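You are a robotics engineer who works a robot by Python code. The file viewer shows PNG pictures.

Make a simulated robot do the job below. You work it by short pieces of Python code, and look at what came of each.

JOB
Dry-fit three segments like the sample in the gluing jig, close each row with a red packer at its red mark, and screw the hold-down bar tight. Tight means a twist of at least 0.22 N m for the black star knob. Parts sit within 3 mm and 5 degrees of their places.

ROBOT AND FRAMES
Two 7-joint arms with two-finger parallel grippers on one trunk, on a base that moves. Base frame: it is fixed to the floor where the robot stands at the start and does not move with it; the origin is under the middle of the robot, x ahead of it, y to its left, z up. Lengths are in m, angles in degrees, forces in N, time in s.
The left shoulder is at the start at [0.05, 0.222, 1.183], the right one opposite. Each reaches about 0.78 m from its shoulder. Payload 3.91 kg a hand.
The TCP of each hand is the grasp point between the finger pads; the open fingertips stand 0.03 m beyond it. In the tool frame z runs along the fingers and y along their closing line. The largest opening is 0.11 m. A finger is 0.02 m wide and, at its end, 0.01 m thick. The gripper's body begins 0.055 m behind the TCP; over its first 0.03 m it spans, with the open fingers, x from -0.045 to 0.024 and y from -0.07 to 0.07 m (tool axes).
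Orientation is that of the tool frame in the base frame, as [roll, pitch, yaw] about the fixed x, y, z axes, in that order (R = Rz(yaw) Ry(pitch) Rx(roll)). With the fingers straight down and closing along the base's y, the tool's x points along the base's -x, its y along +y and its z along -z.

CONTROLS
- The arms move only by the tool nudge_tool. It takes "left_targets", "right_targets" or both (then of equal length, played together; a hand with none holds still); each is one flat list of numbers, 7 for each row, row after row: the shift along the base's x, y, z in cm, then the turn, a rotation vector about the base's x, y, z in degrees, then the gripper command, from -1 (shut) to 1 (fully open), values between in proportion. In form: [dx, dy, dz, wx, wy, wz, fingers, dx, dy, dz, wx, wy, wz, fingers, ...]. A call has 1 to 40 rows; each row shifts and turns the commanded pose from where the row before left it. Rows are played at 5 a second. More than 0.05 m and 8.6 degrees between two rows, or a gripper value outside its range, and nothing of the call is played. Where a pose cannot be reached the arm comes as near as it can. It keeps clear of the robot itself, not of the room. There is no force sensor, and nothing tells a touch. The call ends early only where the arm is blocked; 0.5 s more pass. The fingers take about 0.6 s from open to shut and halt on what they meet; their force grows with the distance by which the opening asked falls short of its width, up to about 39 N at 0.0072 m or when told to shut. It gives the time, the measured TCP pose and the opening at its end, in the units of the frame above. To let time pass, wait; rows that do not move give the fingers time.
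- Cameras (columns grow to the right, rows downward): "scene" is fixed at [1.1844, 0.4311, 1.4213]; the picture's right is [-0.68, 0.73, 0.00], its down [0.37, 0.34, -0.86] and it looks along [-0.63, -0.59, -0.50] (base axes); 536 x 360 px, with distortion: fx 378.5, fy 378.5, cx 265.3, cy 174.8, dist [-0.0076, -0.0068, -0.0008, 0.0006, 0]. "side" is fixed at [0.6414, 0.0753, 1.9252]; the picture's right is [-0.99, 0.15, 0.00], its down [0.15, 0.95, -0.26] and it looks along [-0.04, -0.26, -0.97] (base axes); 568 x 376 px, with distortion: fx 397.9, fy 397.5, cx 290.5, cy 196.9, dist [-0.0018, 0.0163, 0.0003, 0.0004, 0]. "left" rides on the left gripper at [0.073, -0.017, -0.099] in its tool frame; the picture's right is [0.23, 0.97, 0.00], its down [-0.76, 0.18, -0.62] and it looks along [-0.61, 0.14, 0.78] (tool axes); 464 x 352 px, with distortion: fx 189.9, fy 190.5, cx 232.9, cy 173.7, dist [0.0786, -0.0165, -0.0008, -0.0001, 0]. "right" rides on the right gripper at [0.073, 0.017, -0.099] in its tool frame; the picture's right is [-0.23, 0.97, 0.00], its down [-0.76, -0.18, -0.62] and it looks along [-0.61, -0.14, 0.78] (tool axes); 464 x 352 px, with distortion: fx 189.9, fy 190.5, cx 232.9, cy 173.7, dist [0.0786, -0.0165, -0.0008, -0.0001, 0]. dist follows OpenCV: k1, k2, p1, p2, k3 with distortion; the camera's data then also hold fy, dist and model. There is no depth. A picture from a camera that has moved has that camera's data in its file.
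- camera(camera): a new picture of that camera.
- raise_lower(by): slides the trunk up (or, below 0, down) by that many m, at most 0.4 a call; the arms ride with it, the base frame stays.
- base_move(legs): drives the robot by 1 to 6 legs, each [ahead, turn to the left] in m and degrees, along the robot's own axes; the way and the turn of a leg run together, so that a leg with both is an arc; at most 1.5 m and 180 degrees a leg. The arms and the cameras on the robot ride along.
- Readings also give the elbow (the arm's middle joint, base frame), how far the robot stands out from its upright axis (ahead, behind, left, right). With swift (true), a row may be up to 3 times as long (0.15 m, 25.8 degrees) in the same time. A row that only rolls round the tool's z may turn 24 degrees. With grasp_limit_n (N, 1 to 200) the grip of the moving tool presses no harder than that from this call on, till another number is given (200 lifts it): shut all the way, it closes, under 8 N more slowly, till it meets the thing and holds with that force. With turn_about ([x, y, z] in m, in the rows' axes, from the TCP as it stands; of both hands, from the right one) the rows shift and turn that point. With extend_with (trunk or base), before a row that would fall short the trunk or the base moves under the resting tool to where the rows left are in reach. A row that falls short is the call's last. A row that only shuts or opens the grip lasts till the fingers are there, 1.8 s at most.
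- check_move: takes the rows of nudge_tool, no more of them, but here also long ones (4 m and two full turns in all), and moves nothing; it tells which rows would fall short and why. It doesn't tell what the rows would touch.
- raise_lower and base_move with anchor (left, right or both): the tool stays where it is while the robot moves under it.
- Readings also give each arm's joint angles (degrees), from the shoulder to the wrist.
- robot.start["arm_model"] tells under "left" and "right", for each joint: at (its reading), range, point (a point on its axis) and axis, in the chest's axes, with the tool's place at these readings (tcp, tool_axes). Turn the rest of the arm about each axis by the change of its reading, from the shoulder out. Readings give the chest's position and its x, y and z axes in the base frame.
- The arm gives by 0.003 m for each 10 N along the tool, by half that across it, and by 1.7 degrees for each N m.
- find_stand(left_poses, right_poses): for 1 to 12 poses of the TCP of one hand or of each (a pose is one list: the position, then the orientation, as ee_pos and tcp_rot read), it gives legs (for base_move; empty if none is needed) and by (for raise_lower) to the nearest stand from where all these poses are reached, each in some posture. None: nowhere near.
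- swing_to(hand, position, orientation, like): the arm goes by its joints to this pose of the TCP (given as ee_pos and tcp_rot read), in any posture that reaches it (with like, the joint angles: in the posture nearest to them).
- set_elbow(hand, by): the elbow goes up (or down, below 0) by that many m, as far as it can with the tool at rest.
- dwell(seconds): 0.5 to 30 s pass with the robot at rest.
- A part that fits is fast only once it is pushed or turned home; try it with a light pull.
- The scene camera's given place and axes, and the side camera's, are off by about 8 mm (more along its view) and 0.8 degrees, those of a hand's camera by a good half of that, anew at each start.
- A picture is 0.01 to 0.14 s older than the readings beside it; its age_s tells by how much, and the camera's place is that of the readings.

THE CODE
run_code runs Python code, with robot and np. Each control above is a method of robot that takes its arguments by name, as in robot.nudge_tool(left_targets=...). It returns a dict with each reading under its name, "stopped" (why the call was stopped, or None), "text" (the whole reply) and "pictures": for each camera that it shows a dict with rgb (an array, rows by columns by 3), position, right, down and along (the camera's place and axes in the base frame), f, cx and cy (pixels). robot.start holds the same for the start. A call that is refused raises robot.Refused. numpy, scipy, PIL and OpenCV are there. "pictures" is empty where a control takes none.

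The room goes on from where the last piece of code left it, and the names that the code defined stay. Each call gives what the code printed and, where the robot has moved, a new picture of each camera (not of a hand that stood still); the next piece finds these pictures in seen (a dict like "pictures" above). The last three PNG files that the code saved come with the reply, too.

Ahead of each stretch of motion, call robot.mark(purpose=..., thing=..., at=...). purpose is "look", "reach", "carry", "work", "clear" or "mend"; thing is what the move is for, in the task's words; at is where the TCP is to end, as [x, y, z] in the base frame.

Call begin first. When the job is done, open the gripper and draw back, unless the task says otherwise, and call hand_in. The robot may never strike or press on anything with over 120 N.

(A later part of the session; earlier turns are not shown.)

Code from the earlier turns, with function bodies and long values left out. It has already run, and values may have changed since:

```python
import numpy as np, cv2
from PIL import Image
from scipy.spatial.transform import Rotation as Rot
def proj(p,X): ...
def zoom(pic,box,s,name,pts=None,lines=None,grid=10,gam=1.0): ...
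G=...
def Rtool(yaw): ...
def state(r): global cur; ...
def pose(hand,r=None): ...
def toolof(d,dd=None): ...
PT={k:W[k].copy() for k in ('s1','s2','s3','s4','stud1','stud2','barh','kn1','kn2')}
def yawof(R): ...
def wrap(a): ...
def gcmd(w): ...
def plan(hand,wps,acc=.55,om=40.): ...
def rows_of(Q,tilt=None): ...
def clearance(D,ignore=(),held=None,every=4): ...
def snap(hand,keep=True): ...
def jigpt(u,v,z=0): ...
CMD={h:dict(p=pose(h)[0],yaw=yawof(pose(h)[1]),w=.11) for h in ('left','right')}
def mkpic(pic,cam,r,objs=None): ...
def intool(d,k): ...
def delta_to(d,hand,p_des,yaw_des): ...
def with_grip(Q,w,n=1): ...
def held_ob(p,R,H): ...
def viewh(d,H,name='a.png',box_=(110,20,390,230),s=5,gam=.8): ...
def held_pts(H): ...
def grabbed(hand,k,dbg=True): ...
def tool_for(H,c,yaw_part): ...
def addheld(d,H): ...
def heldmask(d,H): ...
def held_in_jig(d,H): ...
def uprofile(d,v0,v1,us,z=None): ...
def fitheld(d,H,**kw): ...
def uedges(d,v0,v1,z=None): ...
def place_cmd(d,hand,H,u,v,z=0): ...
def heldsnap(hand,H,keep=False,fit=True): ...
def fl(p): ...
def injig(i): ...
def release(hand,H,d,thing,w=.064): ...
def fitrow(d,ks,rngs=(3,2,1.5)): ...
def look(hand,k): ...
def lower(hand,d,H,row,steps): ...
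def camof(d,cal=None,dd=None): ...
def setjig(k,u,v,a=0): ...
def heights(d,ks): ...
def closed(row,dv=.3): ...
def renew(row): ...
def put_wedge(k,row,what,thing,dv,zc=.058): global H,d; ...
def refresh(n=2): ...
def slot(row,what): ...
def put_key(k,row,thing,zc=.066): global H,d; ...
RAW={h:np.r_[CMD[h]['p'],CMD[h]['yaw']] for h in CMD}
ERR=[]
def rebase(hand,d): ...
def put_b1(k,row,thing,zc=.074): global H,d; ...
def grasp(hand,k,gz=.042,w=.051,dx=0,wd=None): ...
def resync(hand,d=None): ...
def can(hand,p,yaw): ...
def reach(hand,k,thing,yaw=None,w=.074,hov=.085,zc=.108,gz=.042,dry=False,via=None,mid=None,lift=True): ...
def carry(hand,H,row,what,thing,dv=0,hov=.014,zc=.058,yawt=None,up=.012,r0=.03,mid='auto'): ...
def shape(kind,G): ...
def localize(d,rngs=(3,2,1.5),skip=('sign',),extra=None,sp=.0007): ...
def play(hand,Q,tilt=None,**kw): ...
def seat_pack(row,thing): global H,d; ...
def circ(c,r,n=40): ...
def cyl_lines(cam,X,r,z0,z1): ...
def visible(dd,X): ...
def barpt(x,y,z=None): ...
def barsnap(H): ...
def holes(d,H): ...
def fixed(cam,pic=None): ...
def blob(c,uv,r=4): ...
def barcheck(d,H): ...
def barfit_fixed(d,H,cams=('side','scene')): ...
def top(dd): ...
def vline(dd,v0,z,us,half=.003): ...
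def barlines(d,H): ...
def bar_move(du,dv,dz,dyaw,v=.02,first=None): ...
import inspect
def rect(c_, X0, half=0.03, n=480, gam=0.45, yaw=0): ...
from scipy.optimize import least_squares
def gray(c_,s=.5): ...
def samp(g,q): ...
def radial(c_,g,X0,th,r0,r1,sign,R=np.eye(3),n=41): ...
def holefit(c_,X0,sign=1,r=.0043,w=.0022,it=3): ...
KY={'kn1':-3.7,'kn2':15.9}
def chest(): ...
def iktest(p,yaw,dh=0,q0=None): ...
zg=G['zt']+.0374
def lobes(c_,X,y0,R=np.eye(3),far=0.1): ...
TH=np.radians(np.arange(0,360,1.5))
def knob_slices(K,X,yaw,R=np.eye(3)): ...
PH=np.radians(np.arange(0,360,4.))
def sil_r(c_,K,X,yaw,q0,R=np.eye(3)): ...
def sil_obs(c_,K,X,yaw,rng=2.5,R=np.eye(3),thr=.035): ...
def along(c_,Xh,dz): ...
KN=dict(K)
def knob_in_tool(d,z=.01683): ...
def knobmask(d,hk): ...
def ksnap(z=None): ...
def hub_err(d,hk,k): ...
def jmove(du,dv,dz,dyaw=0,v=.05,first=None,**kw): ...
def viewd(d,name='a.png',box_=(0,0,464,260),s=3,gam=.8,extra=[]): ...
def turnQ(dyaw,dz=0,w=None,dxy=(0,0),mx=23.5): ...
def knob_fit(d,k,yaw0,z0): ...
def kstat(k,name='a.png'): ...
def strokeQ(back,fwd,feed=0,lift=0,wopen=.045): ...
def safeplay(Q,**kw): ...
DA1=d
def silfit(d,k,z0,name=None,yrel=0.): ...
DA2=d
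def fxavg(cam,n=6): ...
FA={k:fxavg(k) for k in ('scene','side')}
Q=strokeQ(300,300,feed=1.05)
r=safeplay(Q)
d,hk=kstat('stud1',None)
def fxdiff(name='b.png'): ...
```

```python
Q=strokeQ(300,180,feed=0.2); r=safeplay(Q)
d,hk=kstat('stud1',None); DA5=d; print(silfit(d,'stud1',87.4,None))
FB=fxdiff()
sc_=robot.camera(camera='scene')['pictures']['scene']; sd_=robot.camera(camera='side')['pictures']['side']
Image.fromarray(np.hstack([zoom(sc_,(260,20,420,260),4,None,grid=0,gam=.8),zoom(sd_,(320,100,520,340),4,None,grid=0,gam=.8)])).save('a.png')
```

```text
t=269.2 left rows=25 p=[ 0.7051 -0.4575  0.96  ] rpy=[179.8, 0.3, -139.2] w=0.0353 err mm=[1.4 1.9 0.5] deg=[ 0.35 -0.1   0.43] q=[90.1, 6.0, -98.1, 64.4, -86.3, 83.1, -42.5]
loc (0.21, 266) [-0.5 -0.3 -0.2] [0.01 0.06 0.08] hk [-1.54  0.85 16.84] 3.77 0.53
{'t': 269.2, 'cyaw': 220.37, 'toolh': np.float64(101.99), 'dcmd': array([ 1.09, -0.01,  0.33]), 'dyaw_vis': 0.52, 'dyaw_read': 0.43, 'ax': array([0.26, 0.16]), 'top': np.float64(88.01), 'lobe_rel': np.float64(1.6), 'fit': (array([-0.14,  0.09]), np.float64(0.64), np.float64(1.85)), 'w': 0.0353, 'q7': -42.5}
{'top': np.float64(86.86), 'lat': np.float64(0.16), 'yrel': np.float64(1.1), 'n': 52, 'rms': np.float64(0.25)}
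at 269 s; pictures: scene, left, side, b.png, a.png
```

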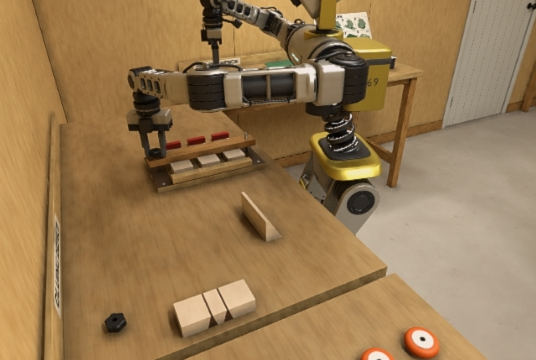

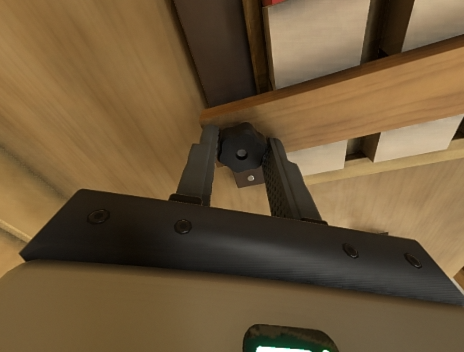

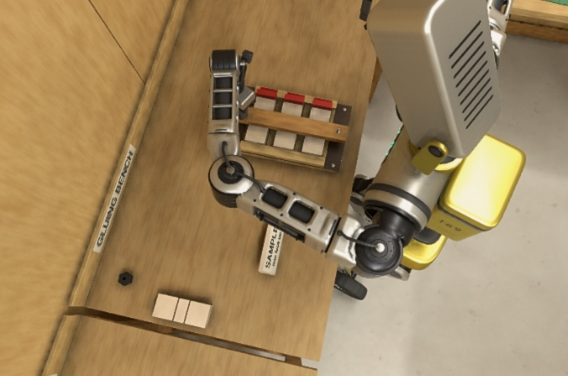

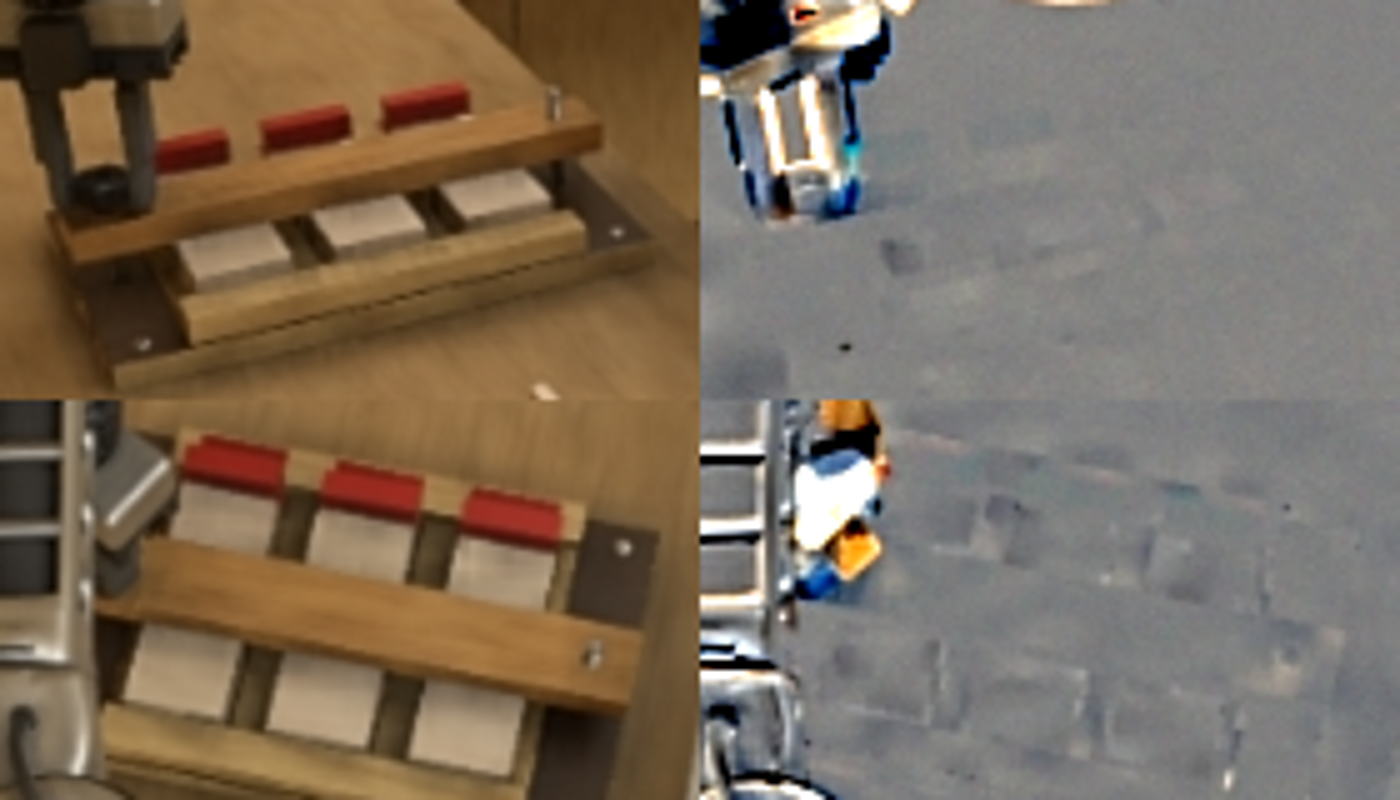

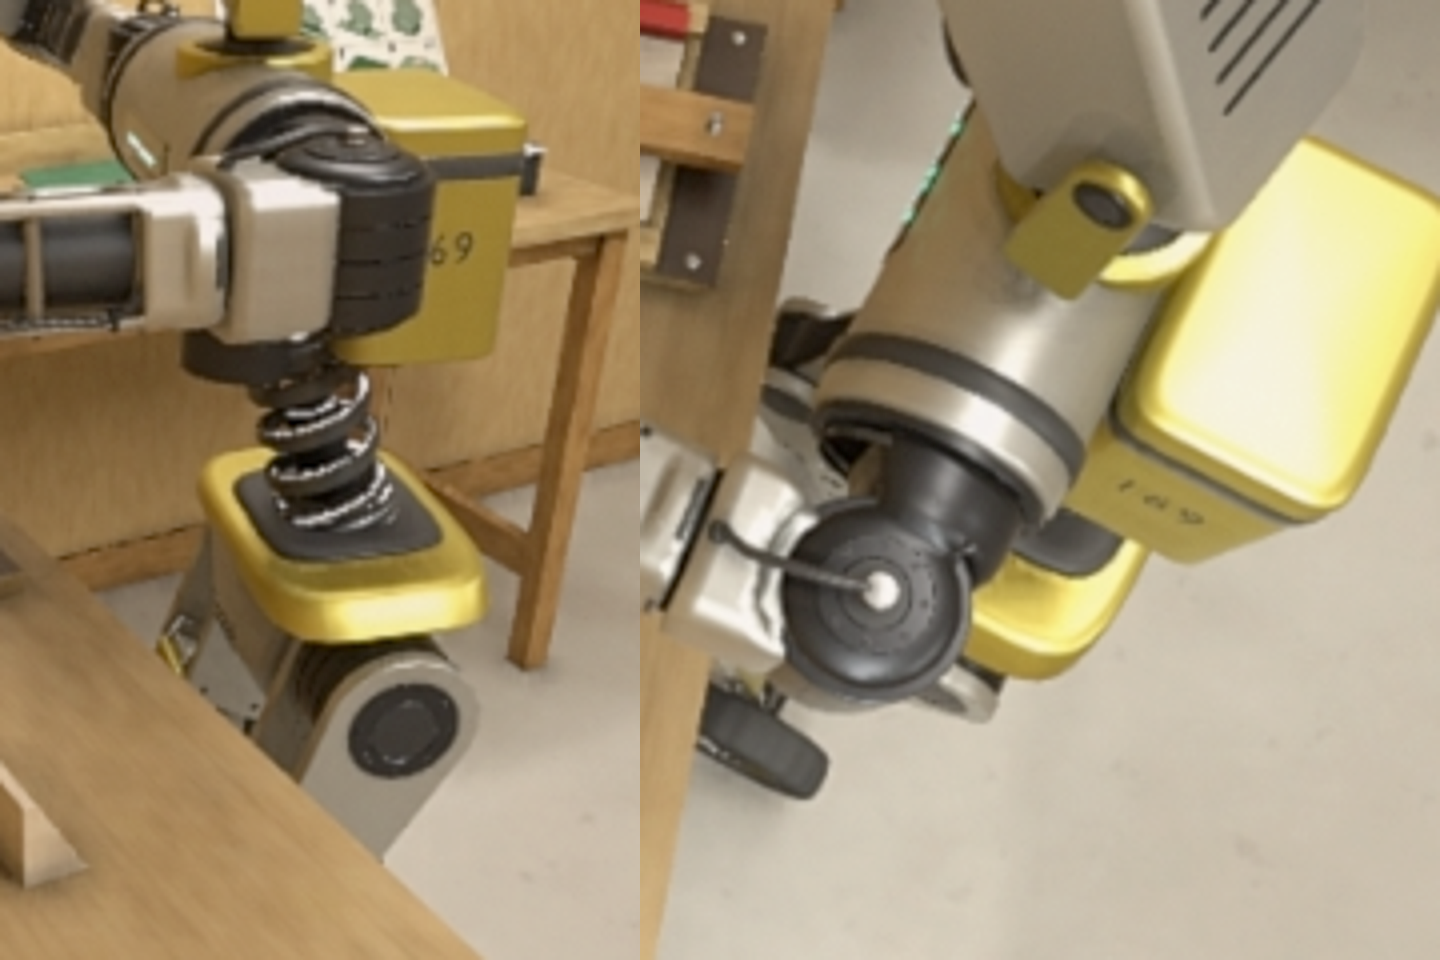

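```python
c=CMD['left']; p0=c['p'].copy(); y0=c['yaw']
robot.mark(purpose='clear',thing='black star knob',at=[float(p0[0]),float(p0[1]),float(p0[2]+.04)])
r=play('left',np.array([np.r_[p0,y0,0.],np.r_[p0,y0,.048]]))
d,hk=kstat('stud1',None); DA6=d; print(silfit(d,'stud1',87.4,'a.png'))
PT['kn1_old']=PT['kn1'].copy() if 'kn1_old' not in PT else PT['kn1_old']
KN1OLD=PT.pop('kn1_old'); PT['kn1']=np.r_[PT['stud1'][:2],G['zt']+.0873]
yk=y0+wrap(KY['kn2']-120-y0)
hov=np.r_[PT['kn2'][:2],zg+.105]
wps=[dict(p=p0+[0,0,.05],yaw=y0,w=.048,v=.12,r=.025),dict(p=hov,yaw=yk,w=.05,v=.3)]
Q,Dn=plan('left',wps); print(len(Q),yk,clearance(Dn,ignore=('kn1',)))
print(robot.check_move(left_targets=fl(rows_of(Q).ravel()))['text'])
for dz in (-.035,-.06): print(dz,robot.check_move(left_targets=fl(np.r_[rows_of(Q).ravel(),[0,0,dz*100,0,0,0,0]]))['text'])
```

```text
t=270.0 left rows=1 p=[ 0.7033 -0.4596  0.9588] rpy=[179.9, 0.2, -139.6] w=0.0481 err mm=[-0.4 -0.2 -0.7] deg=[ 0.21 -0.09  0.03] q=[90.1, 5.8, -98.1, 64.2, -86.3, 83.1, -43.0]
loc (0.23, 270) [0.2 0.  0.1] [0.04 0.02 0.01] hk [-2.72  0.65 16.84] 3.77 0.63
{'t': 270.0, 'cyaw': 220.37, 'toolh': np.float64(102.13), 'dcmd': array([ 0.11, -0.84,  0.47]), 'dyaw_vis': 0.01, 'dyaw_read': 0.03, 'ax': array([-0.71, -0.68]), 'top': np.float64(87.95), 'lobe_rel': np.float64(-2.7), 'fit': (array([-0.03,  0.02]), np.float64(0.64), np.float64(2.09)), 'w': 0.0481, 'q7': -43.0}
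{'top': np.float64(86.86), 'lat': np.float64(0.23), 'yrel': np.float64(1.6), 'n': 77, 'rms': np.float64(0.32)}
18 256.3 {'bar': 5.8, 'stud1': 13.2, 'w4': 25.5, 'w6': 25.5}
every row is in reach
-0.035 every row is in reach
-0.06 every row is in reach
at 270 s; pictures: scene, left, side, a.png
```

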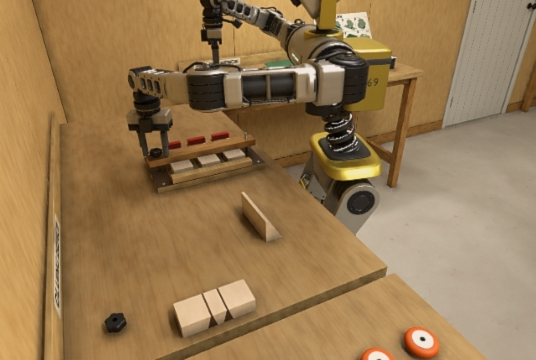

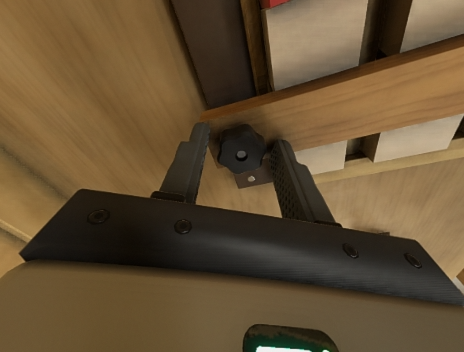

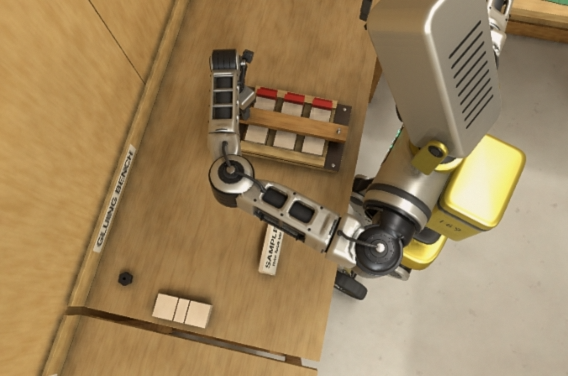

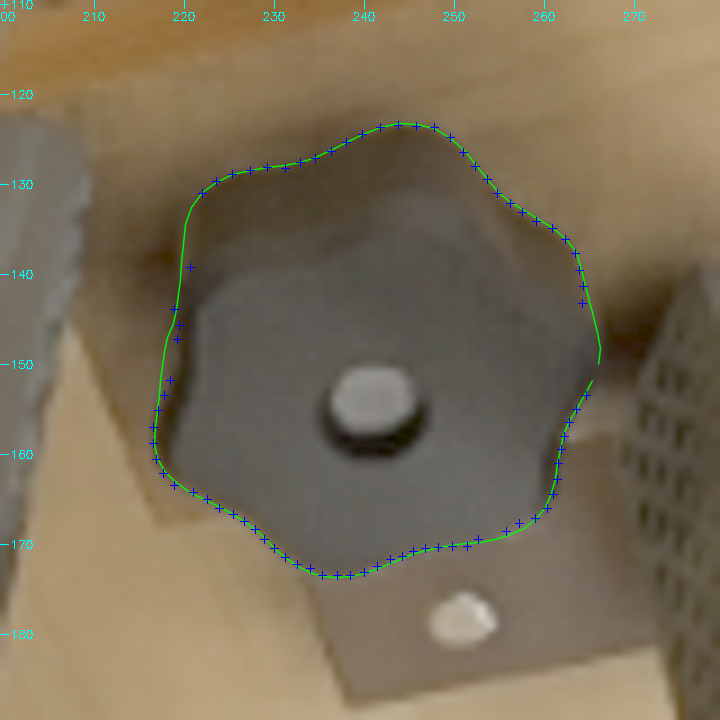

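```python
for dz in (-.08,-.105): print(dz,robot.check_move(left_targets=fl(np.r_[rows_of(Q).ravel(),[0,0,dz*100,0,0,0,0]]))['text'])
hov=np.r_[PT['kn2'][:2],zg+.09]
wps=[dict(p=p0+[0,0,.05],yaw=y0,w=.048,v=.12,r=.025),dict(p=hov,yaw=yk,w=.05,v=.3)]
Q,Dn=plan('left',wps); print(len(Q),yk,clearance(Dn,ignore=('kn1',)),clearance(Dn[len(Dn)//12:]))
t_=robot.check_move(left_targets=fl(rows_of(Q).ravel()))['text']; print(t_)
if t_.startswith('every'):
    robot.mark(purpose='reach',thing='black star knob',at=[float(PT['kn2'][0]),float(PT['kn2'][1]),float(zg)])
    r=play('left',Q)
    d=snap('left',keep=False)
    try: print('loc',localize(d),np.round(d['d'][:3]*1000,1),np.round(np.degrees(d['d'][3:]),2))
    except Exception as ex: print('loc fail',ex)
    c_=camof(d); X,rh,rms=holefit(c_,PT['kn2']); p,R=toolof(d); print(np.round((X-PT['kn2'])*1000,2),rh,rms,'knob-tool',np.round((X-p)*1000,1))
    print(cur['chest position'],cur['trunk travel left (down, up)'])
```

```text
-0.08 every row is in reach
-0.105 left hand would fall short: row 18 (row 18: the arm is stretched; short by 0.024 m and 0.0 degrees; the last pose is in reach with the trunk moved by -0.05 m; with extend_with the robot looks for a place from which the rows are in reach)
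18 256.3 {'bar': 5.8, 'stud1': 13.2, 'w4': 25.5, 'w6': 25.5} {'kn1': 29.4, 'stud1': 32.4, 'bar': 51.2, 'p2': 56.0}
every row is in reach
t=273.9 left rows=17 p=[ 1.0586 -0.0625  0.9866] rpy=[179.9, -0.2, -104.0] w=0.0496 err mm=[ 2.8 -1.6  1.4] deg=[-0.17  0.14 -0.3 ] q=[90.3, 41.0, -97.4, 18.0, -82.9, 88.1, -88.6]
loc (0.31, 109) [-0.9  0.3 -0.1] [-0.09 -0.06  0.01]
[-0.36  0.07  0.  ] 3.9370103218368064 0.07781397129153456 knob-tool [  -2.2    1.7 -107.5]
[0.3004, -0.1408, 1.1863] [-0.428, 0.055]
at 274 s; pictures: scene, left, side
```

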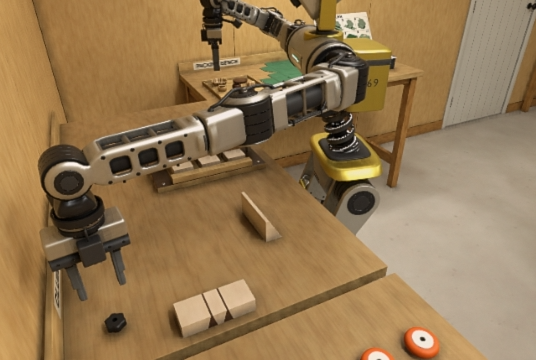

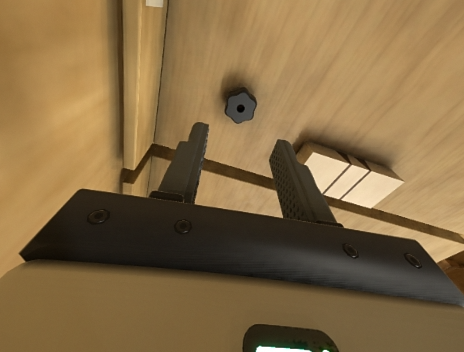

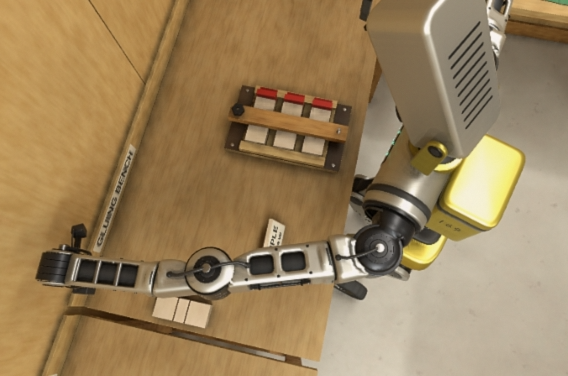

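```python
DH2a=d
r=state(robot.raise_lower(by=-0.06)); print(r['stopped'],r['left_ee_pos'],r['left_tcp_rot'],r['chest position'],r['chest axes'],r['robot x, y, heading'],r['left_joint angles'])
CMD['left']['p']=CMD['left']['p']-[0,0,.06]; RAW['left'][2]-=.06
CMD['right']['p']=CMD['right']['p']-[0,0,.06]
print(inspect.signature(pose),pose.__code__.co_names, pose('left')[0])
d=snap('left',keep=False)
try: print('loc',localize(d),np.round(d['d'][:3]*1000,1),np.round(np.degrees(d['d'][3:]),2))
except Exception as ex: print('loc fail',ex)
c_=camof(d); X,rh,rms=holefit(c_,PT['kn2']); p,R=toolof(d); print(np.round((X-PT['kn2'])*1000,2),rh,rms,'knob-tool',np.round((X-p)*1000,1),'tool-cmd',np.round((p-CMD['left']['p'])*1000,1))
```

```text
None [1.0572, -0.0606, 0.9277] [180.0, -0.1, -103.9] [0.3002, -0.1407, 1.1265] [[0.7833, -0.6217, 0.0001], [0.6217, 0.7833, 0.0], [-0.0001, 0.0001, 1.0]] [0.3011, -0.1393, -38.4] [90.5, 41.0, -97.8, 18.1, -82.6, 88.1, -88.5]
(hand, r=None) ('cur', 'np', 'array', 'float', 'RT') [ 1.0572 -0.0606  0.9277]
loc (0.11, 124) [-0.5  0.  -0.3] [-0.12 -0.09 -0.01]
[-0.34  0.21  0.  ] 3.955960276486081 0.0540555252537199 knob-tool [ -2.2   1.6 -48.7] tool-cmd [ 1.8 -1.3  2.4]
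at 275 s; pictures: scene, right, left, side
```

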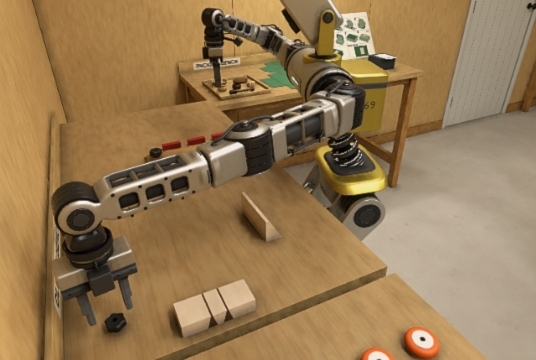

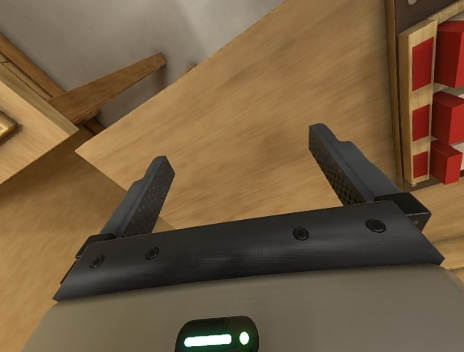

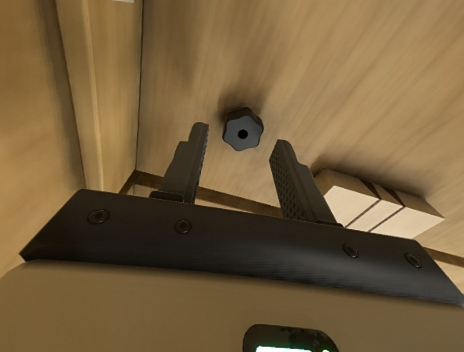

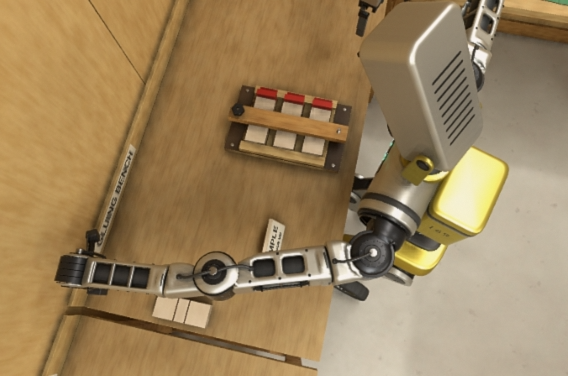

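```python
DH2=d; XK=X.copy(); c=CMD['left']
Q,Dn=plan('left',[dict(p=c['p']+[-.0019,.0013,-.0317],yaw=c['yaw']+.15,w=.045,v=.06)])
t_=robot.check_move(left_targets=fl(rows_of(Q).ravel()))['text']; print(t_,clearance(Dn,ignore=('kn2',)))
def silfree(d,X0,yaw0):
    c_=camof(d); Xh,rh,rms=holefit(c_,X0); x=np.array([0.,yaw0])
    for it in range(3):
        q0,ro,ok,b=sil_obs(c_,KN,along(c_,Xh,x[0]/1000),x[1],rng=2.5 if it==0 else 1.5)
        o=least_squares(lambda x:np.r_[(sil_r(c_,KN,along(c_,Xh,x[0]/1000),x[1],q0)+KN['b']-ro)[ok]/.25,x[0]/.6],x,loss='soft_l1'); x=o.x
    return along(c_,Xh,x[0]/1000),x,ok.sum(),np.sqrt(np.mean(o.fun**2))*.25
if t_.startswith('every'):
    r=play('left',Q)
    d=snap('left',keep=False); print('loc',localize(d),np.round(d['d'][:3]*1000,1)); p,R=toolof(d)
    X,x_,n_,e_=silfree(d,XK,KY['kn2']); print(x_,n_,e_,'in tool',np.round(R.T@(X-p)*1000,2),'yaw rel',wrap(x_[1]-120-yawof(R)))
    Image.fromarray(rect(camof(d),X,yaw=yawof(R))).save('a.png')
```

```text
every row is in reach {'table': 5.7, 'samp': 57.9, 'sign': 256.4, 'kn1': 351.0}
t=276.5 left rows=4 p=[ 1.0565 -0.0597  0.8948] rpy=[-179.9, 0.0, -103.5] w=0.0469 err mm=[ 2.6 -0.1  1.3] deg=[-0.02 -0.1   0.05] q=[86.7, 41.8, -97.2, 19.6, -81.9, 84.5, -87.5]
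loc (0.11, 139) [-0.7  0.1  0.3]
[ 0.4179 16.3721] 69 0.15199588320395063 in tool [ 0.06  0.4  15.31] yaw rel -0.02444471298872486
at 277 s; pictures: scene, left, side, a.png
```

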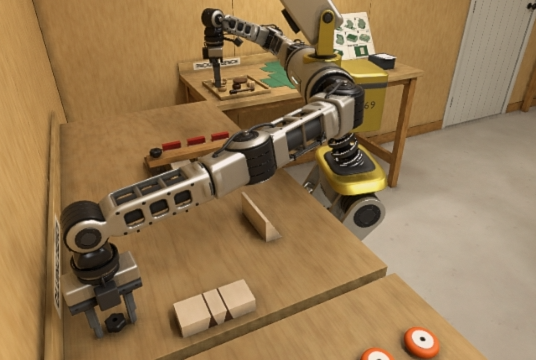

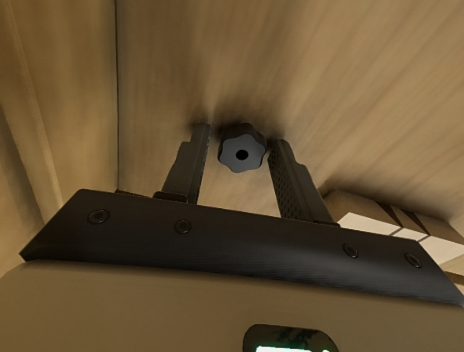

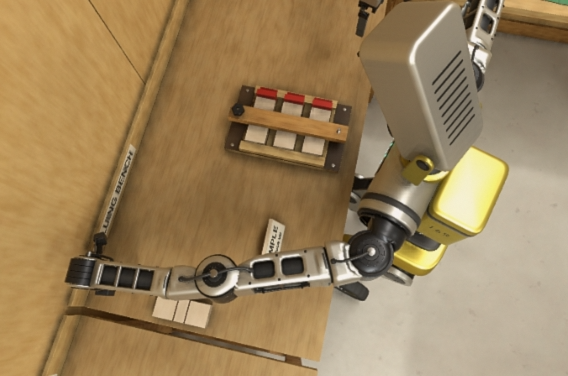

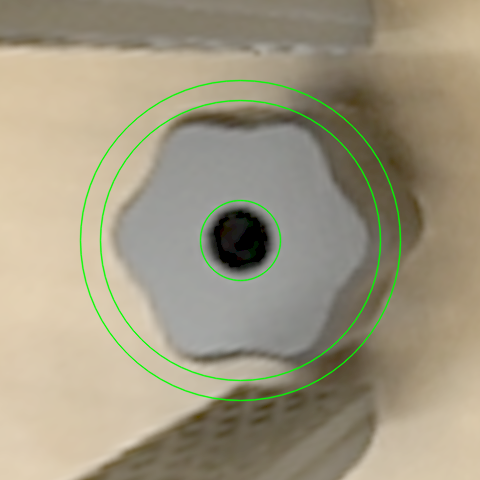

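```python
DG2=d; c=CMD['left']; p0=c['p'].copy(); y0=c['yaw']; HK=R.T@(X-p)
r=play('left',np.array([np.r_[p0,y0,c['w']],np.r_[p0,y0,0.]]),grasp_limit_n=14)
d=snap('left',keep=False); hk,rh,rms=knob_in_tool(d,HK[2]); print(hk*1000,rh,rms); HK=hk.copy()
hov=np.r_[PT['stud2'][:2],PT['stud2'][2]+HK[2]+.0213+.045]
if .034<cur['left_gripper_width']<.037:
    robot.mark(purpose='carry',thing='black star knob',at=[float(v) for v in hov-[0,0,.058]])
    r=state(robot.raise_lower(by=0.06)); print(r['stopped'],r['left_ee_pos'],r['left_tcp_rot'],r['chest position'])
    CMD['left']['p']=CMD['left']['p']+[0,0,.06]; RAW['left'][2]+=.06; CMD['right']['p']=CMD['right']['p']+[0,0,.06]
    c=CMD['left']; print('tool-cmd',(pose('left')[0]-c['p'])*1000,'raw',(pose('left')[0]-RAW['left'][:3])*1000)
    off=c['p']-RAW['left'][:3]; print('cmd-raw',off*1000)
    y2=360.
    wps=[dict(p=c['p']+[-.06,-.03,.05],yaw=y0+10,w=0,v=.25,r=.05),dict(p=hov+[.03,.02,.012],yaw=y2,w=0,v=.3,r=.03),dict(p=hov,yaw=y2,w=0,v=.1)]
    Q,Dn=plan('left',wps); Dn2=Dn.copy(); Dn2[:,4]=.036
    print(len(Q),clearance(Dn2,ignore=('kn2',)))
    print(robot.check_move(left_targets=fl(rows_of(Q).ravel()))['text'])
    ex=[0,0,-6.4,0,0,0,-1]+[0,0,0,0,0,-30,-1]*10
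    print(robot.check_move(left_targets=fl(np.r_[rows_of(Q).ravel(),ex]))['text'])
```

```text
t=278.2 left rows=1 p=[ 1.0566 -0.0598  0.8948] rpy=[-179.9, 0.0, -103.5] w=0.0353 err mm=[ 2.7 -0.2  1.3] deg=[-0.02 -0.1   0.05] q=[86.7, 41.8, -97.2, 19.6, -81.9, 84.5, -87.5]
[-0.0288  0.1038 15.3139] 4.038413941554763 0.052152690429499396
None [1.0563, -0.0613, 0.9544] [-179.9, 0.0, -103.5] [0.3008, -0.1402, 1.1867]
tool-cmd [ 2.3665 -1.7487  0.8951] raw [ 1.4061 -0.2141 -0.2875]
cmd-raw [-0.9604  1.5346 -1.1826]
21 {'stud2': 50.6, 'samp': 54.5, 'table': 65.7, 'bar': 70.2}
every row is in reach
every row is in reach
at 280 s; pictures: scene, right, left, side
```

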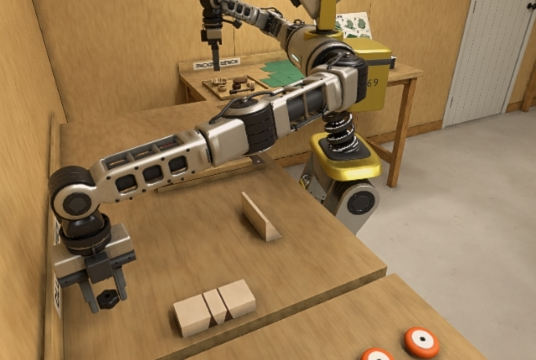

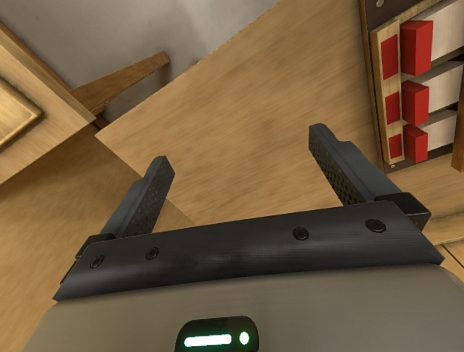

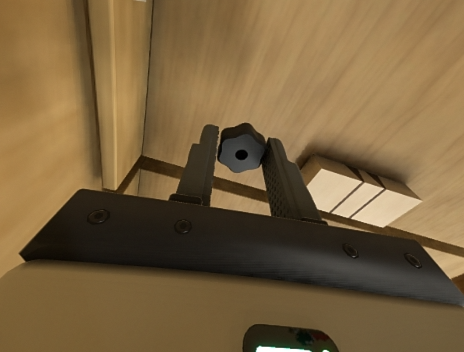

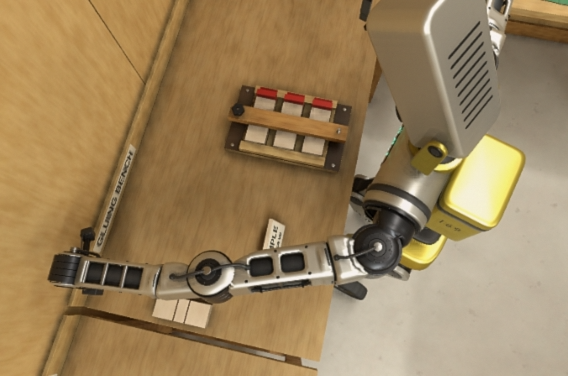

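```python
r=play('left',Q)
d,hk=ksnap(); DS2=d; rebase('left',d); print(ERR[-1]); e=hub_err(d,hk,'stud2'); print('hub-stud',e)
c_=camof(d)
zoom(c_,(205,80,285,180),9,'a.png',lines=[proj(c_,PT['stud2']+np.c_[rr*np.cos(TH),rr*np.sin(TH),z+0*TH]) for rr,z in ((.0032,0),(.004,-.0185))],gam=.6)
viewd(d,'b.png')
```

```text
t=284.0 left rows=20 p=[ 0.4449 -0.3584  1.0242] rpy=[180.0, 0.1, 0.0] w=0.0353 err mm=[ 0.9 -0.7  0.4] deg=[-0.   0.1  0. ] q=[105.3, -2.2, -94.8, 111.6, -77.6, 79.3, 150.5]
loc (0.17, 288) [-0.8  0.5 -0.6] [-0.12  0.09  0.04] hk [ 0.13  0.1  15.31] 4.07 0.07
('left', 284.0, array([ 0.4455, -0.3578,  1.0237]), array([ 0.5905,  1.4319, -1.3442, -0.0625]))
hub-stud [ 1.5  0.3 44.8]
at 284 s; pictures: scene, left, side, a.png, b.png
```

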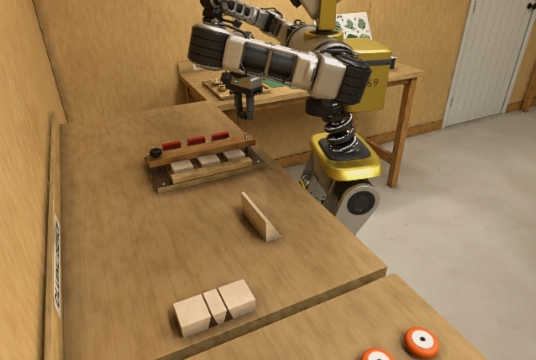

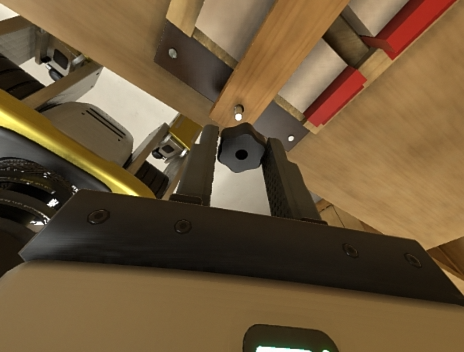

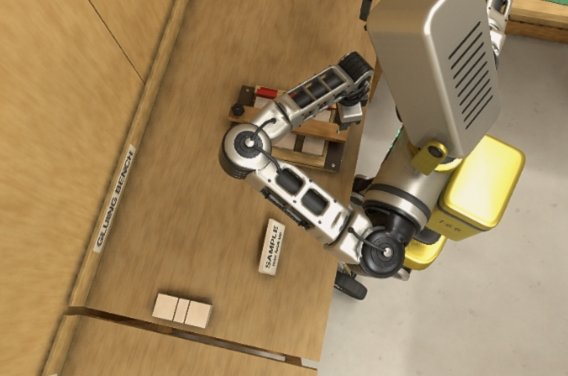

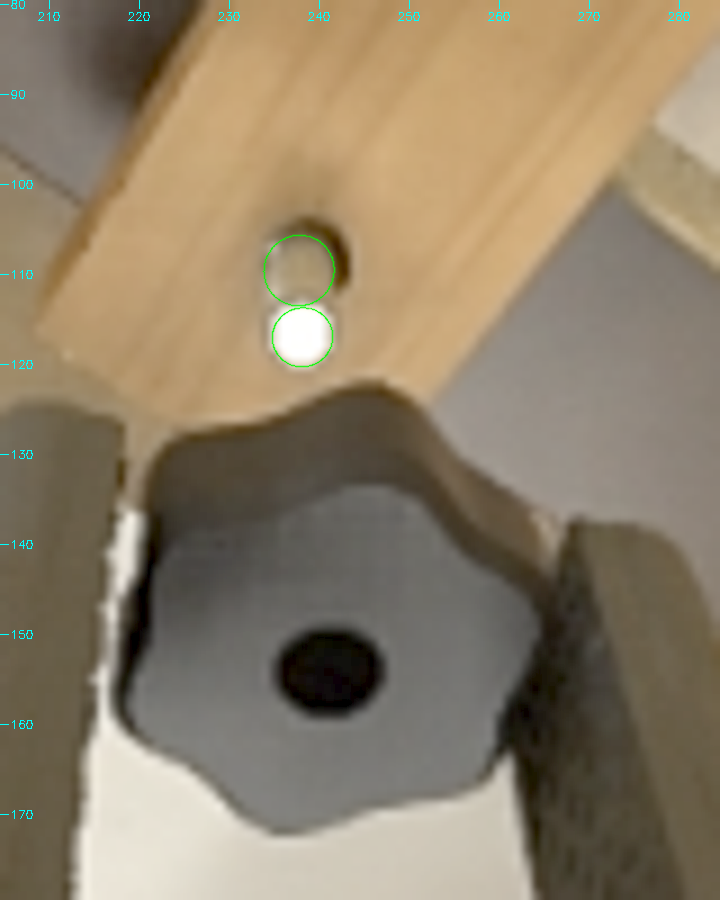

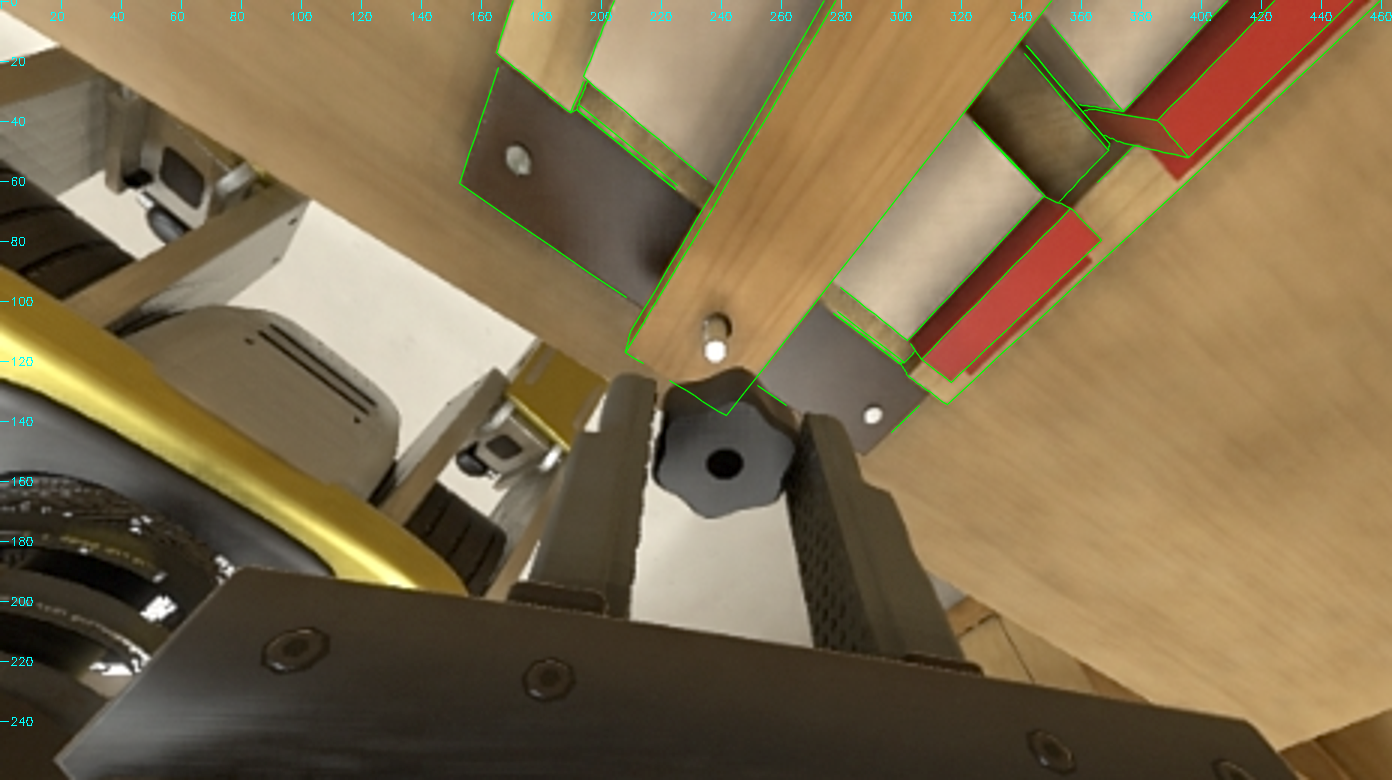

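```python
HK=hk.copy()
r=jmove(-1.0,0.1,-(e[2]-2.2),v=.07)
d,hk=ksnap(); rebase('left',d); print(ERR[-1]); e=hub_err(d,hk,'stud2'); print('hub-stud',e)
```

```text
t=285.3 left rows=4 p=[ 0.4454 -0.3558  0.9821] rpy=[180.0, 0.1, 0.0] w=0.0353 err mm=[0.8 1.6 1. ] deg=[-0.    0.1  -0.05] q=[101.6, -3.2, -100.4, 112.2, -83.2, 75.3, 152.0]
loc (0.29, 329) [-0.2  0.1  0.1] [-0.33  0.25 -0.05] hk [ 0.14  0.11 15.31] 4.06 0.07
('left', 285.3, array([ 0.4457, -0.3561,  0.9818]), array([ 1.6134,  2.7078, -0.5755, -0.1035]))
hub-stud [0.9 1.8 3. ]
at 285 s; pictures: scene, left, side
```

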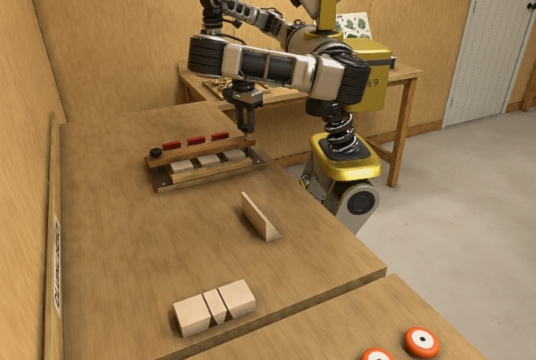

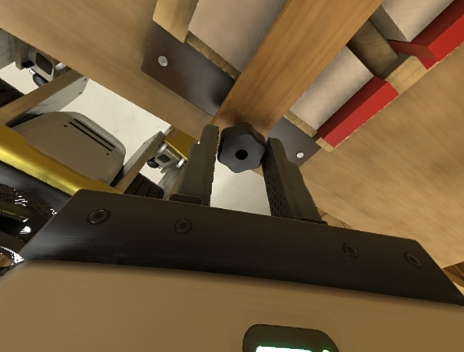

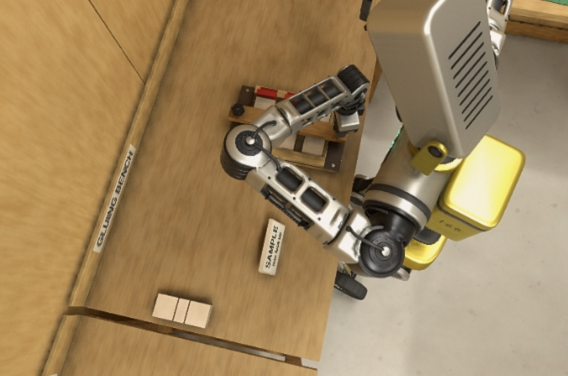

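```python
d,hk=ksnap(); p,R=toolof(d); print('tool-cmd',(p-CMD['left']['p'])*1000); e=hub_err(d,hk,'stud2'); print('hub-stud',e)
print(Rot.from_matrix(R@Rtool(yawof(R)).T).as_rotvec(degrees=True))
viewd(d,'b.png')
```

```text
loc (0.28, 329) [-0.2  0.1  0.1] [-0.32  0.25 -0.05] hk [ 0.15  0.11 15.31] 4.06 0.06
tool-cmd [-0.0062 -0.0153  0.0075]
hub-stud [0.9 1.8 3. ]
[-0.3249  0.4352  0.0012]
at 285 s; pictures: b.png
```

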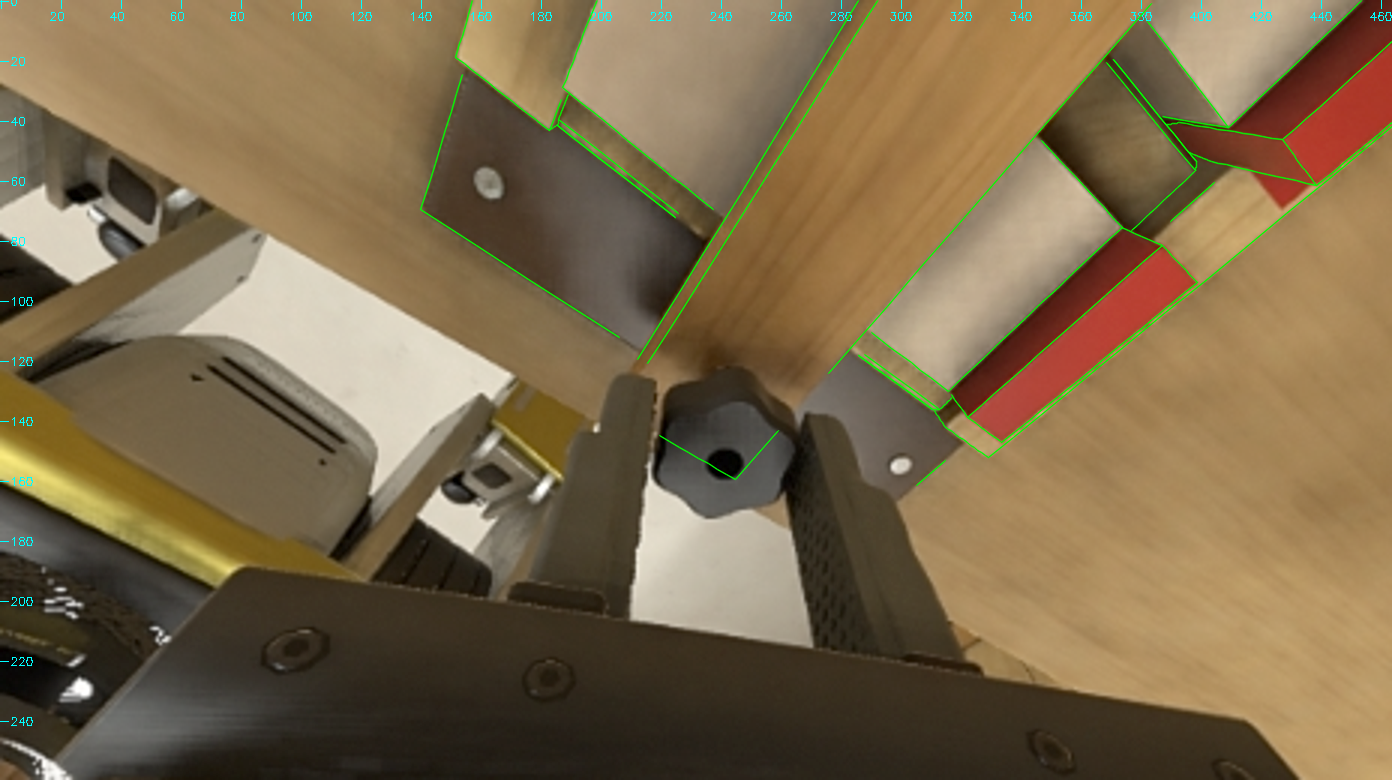

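```python
r=jmove(-0.5,-1.0,-2.2,v=.012)
d,hk=ksnap(); rebase('left',d); print(ERR[-1]); e=hub_err(d,hk,'stud2'); print('hub-stud',e)
```

```text
t=286.3 left rows=3 p=[ 0.4446 -0.3575  0.9789] rpy=[180.0, 0.1, 0.0] w=0.0353 err mm=[-0.2 -0.7 -0.7] deg=[-0.   0.1 -0. ] q=[101.3, -3.5, -100.7, 111.8, -83.6, 75.1, 152.0]
loc (0.27, 337) [0.5 0.7 0.2] [-0.27  0.25  0.02] hk [ 0.13  0.1  15.31] 4.06 0.07
('left', 286.3, array([ 0.4451, -0.3572,  0.9789]), array([ 1.9225,  2.3909, -1.3018, -0.1016]))
hub-stud [0.8 0.6 0.1]
at 286 s; pictures: scene, side
```

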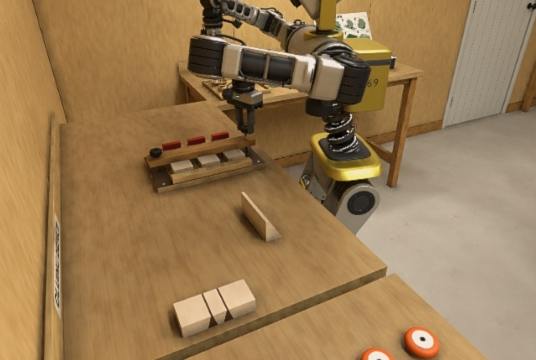

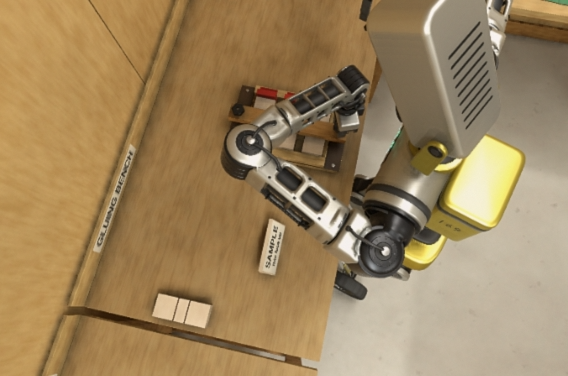

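```python
r=jmove(-0.7,-0.5,-4.0,v=.015,first=-0.2)
d,hk=ksnap(); p,R=toolof(d); dc=(p-CMD['left']['p'])*1000; e=hub_err(d,hk,'stud2'); print('tool-cmd',np.round(dc,2),'hub-stud',e)
if e[2]<-2.4 and np.linalg.norm((hk-HK)[:2])<.0003:
    robot.mark(purpose='work',thing='black star knob',at=[float(v) for v in CMD['left']['p']-[0,0,.011]])
    r=jmove(-.5*e[0],-.5*e[1],-(13.2+e[2]+2.3),v=.025)
    d,hk=kstat('stud2'); e=hub_err(d,hk,'stud2'); print('hub-stud',e); print(silfit(d,'stud2',92.2))
```

```text
t=286.9 left rows=2 p=[ 0.444  -0.3579  0.9765] rpy=[180.0, 0.1, -0.1] w=0.0353 err mm=[-0.3 -0.5  1.6] deg=[ 0.    0.1  -0.11] q=[100.9, -3.8, -101.2, 111.6, -84.1, 74.8, 152.1]
loc (0.24, 342) [ 0.4  0.6 -0.5] [-0.29  0.23  0.01] hk [ 0.15  0.11 15.31] 4.06 0.06
tool-cmd [ 0.24 -0.22  0.22] hub-stud [ 0.4  0.  -3.7]
t=287.8 left rows=3 p=[ 0.4441 -0.3576  0.9656] rpy=[180.0, 0.1, 0.0] w=0.0353 err mm=[-0.  -0.3  2.5] deg=[-0.    0.1  -0.01] q=[100.0, -4.1, -102.5, 111.5, -85.3, 73.9, 152.4]
loc (0.23, 332) [0.3 0.9 0.2] [-0.06  0.11 -0.08] hk [ 0.16  0.08 15.31] 4.11 0.09
{'t': 287.8, 'cyaw': 360.01, 'toolh': np.float64(107.79), 'dcmd': array([ 0.46, -0.1 ,  2.49]), 'dyaw_vis': -0.02, 'dyaw_read': -0.01, 'ax': array([0.48, 0.28]), 'top': np.float64(91.4), 'lobe_rel': np.float64(1.2), 'fit': (array([-0.,  0.]), np.float64(0.09), np.float64(0.76)), 'w': 0.0353, 'q7': 152.4}
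hub-stud [  0.4   0.4 -13.2]
{'top': np.float64(91.63), 'lat': np.float64(-0.01), 'yrel': np.float64(0.4), 'n': 33, 'rms': np.float64(0.31)}
at 288 s; pictures: scene, left, side, a.png
```

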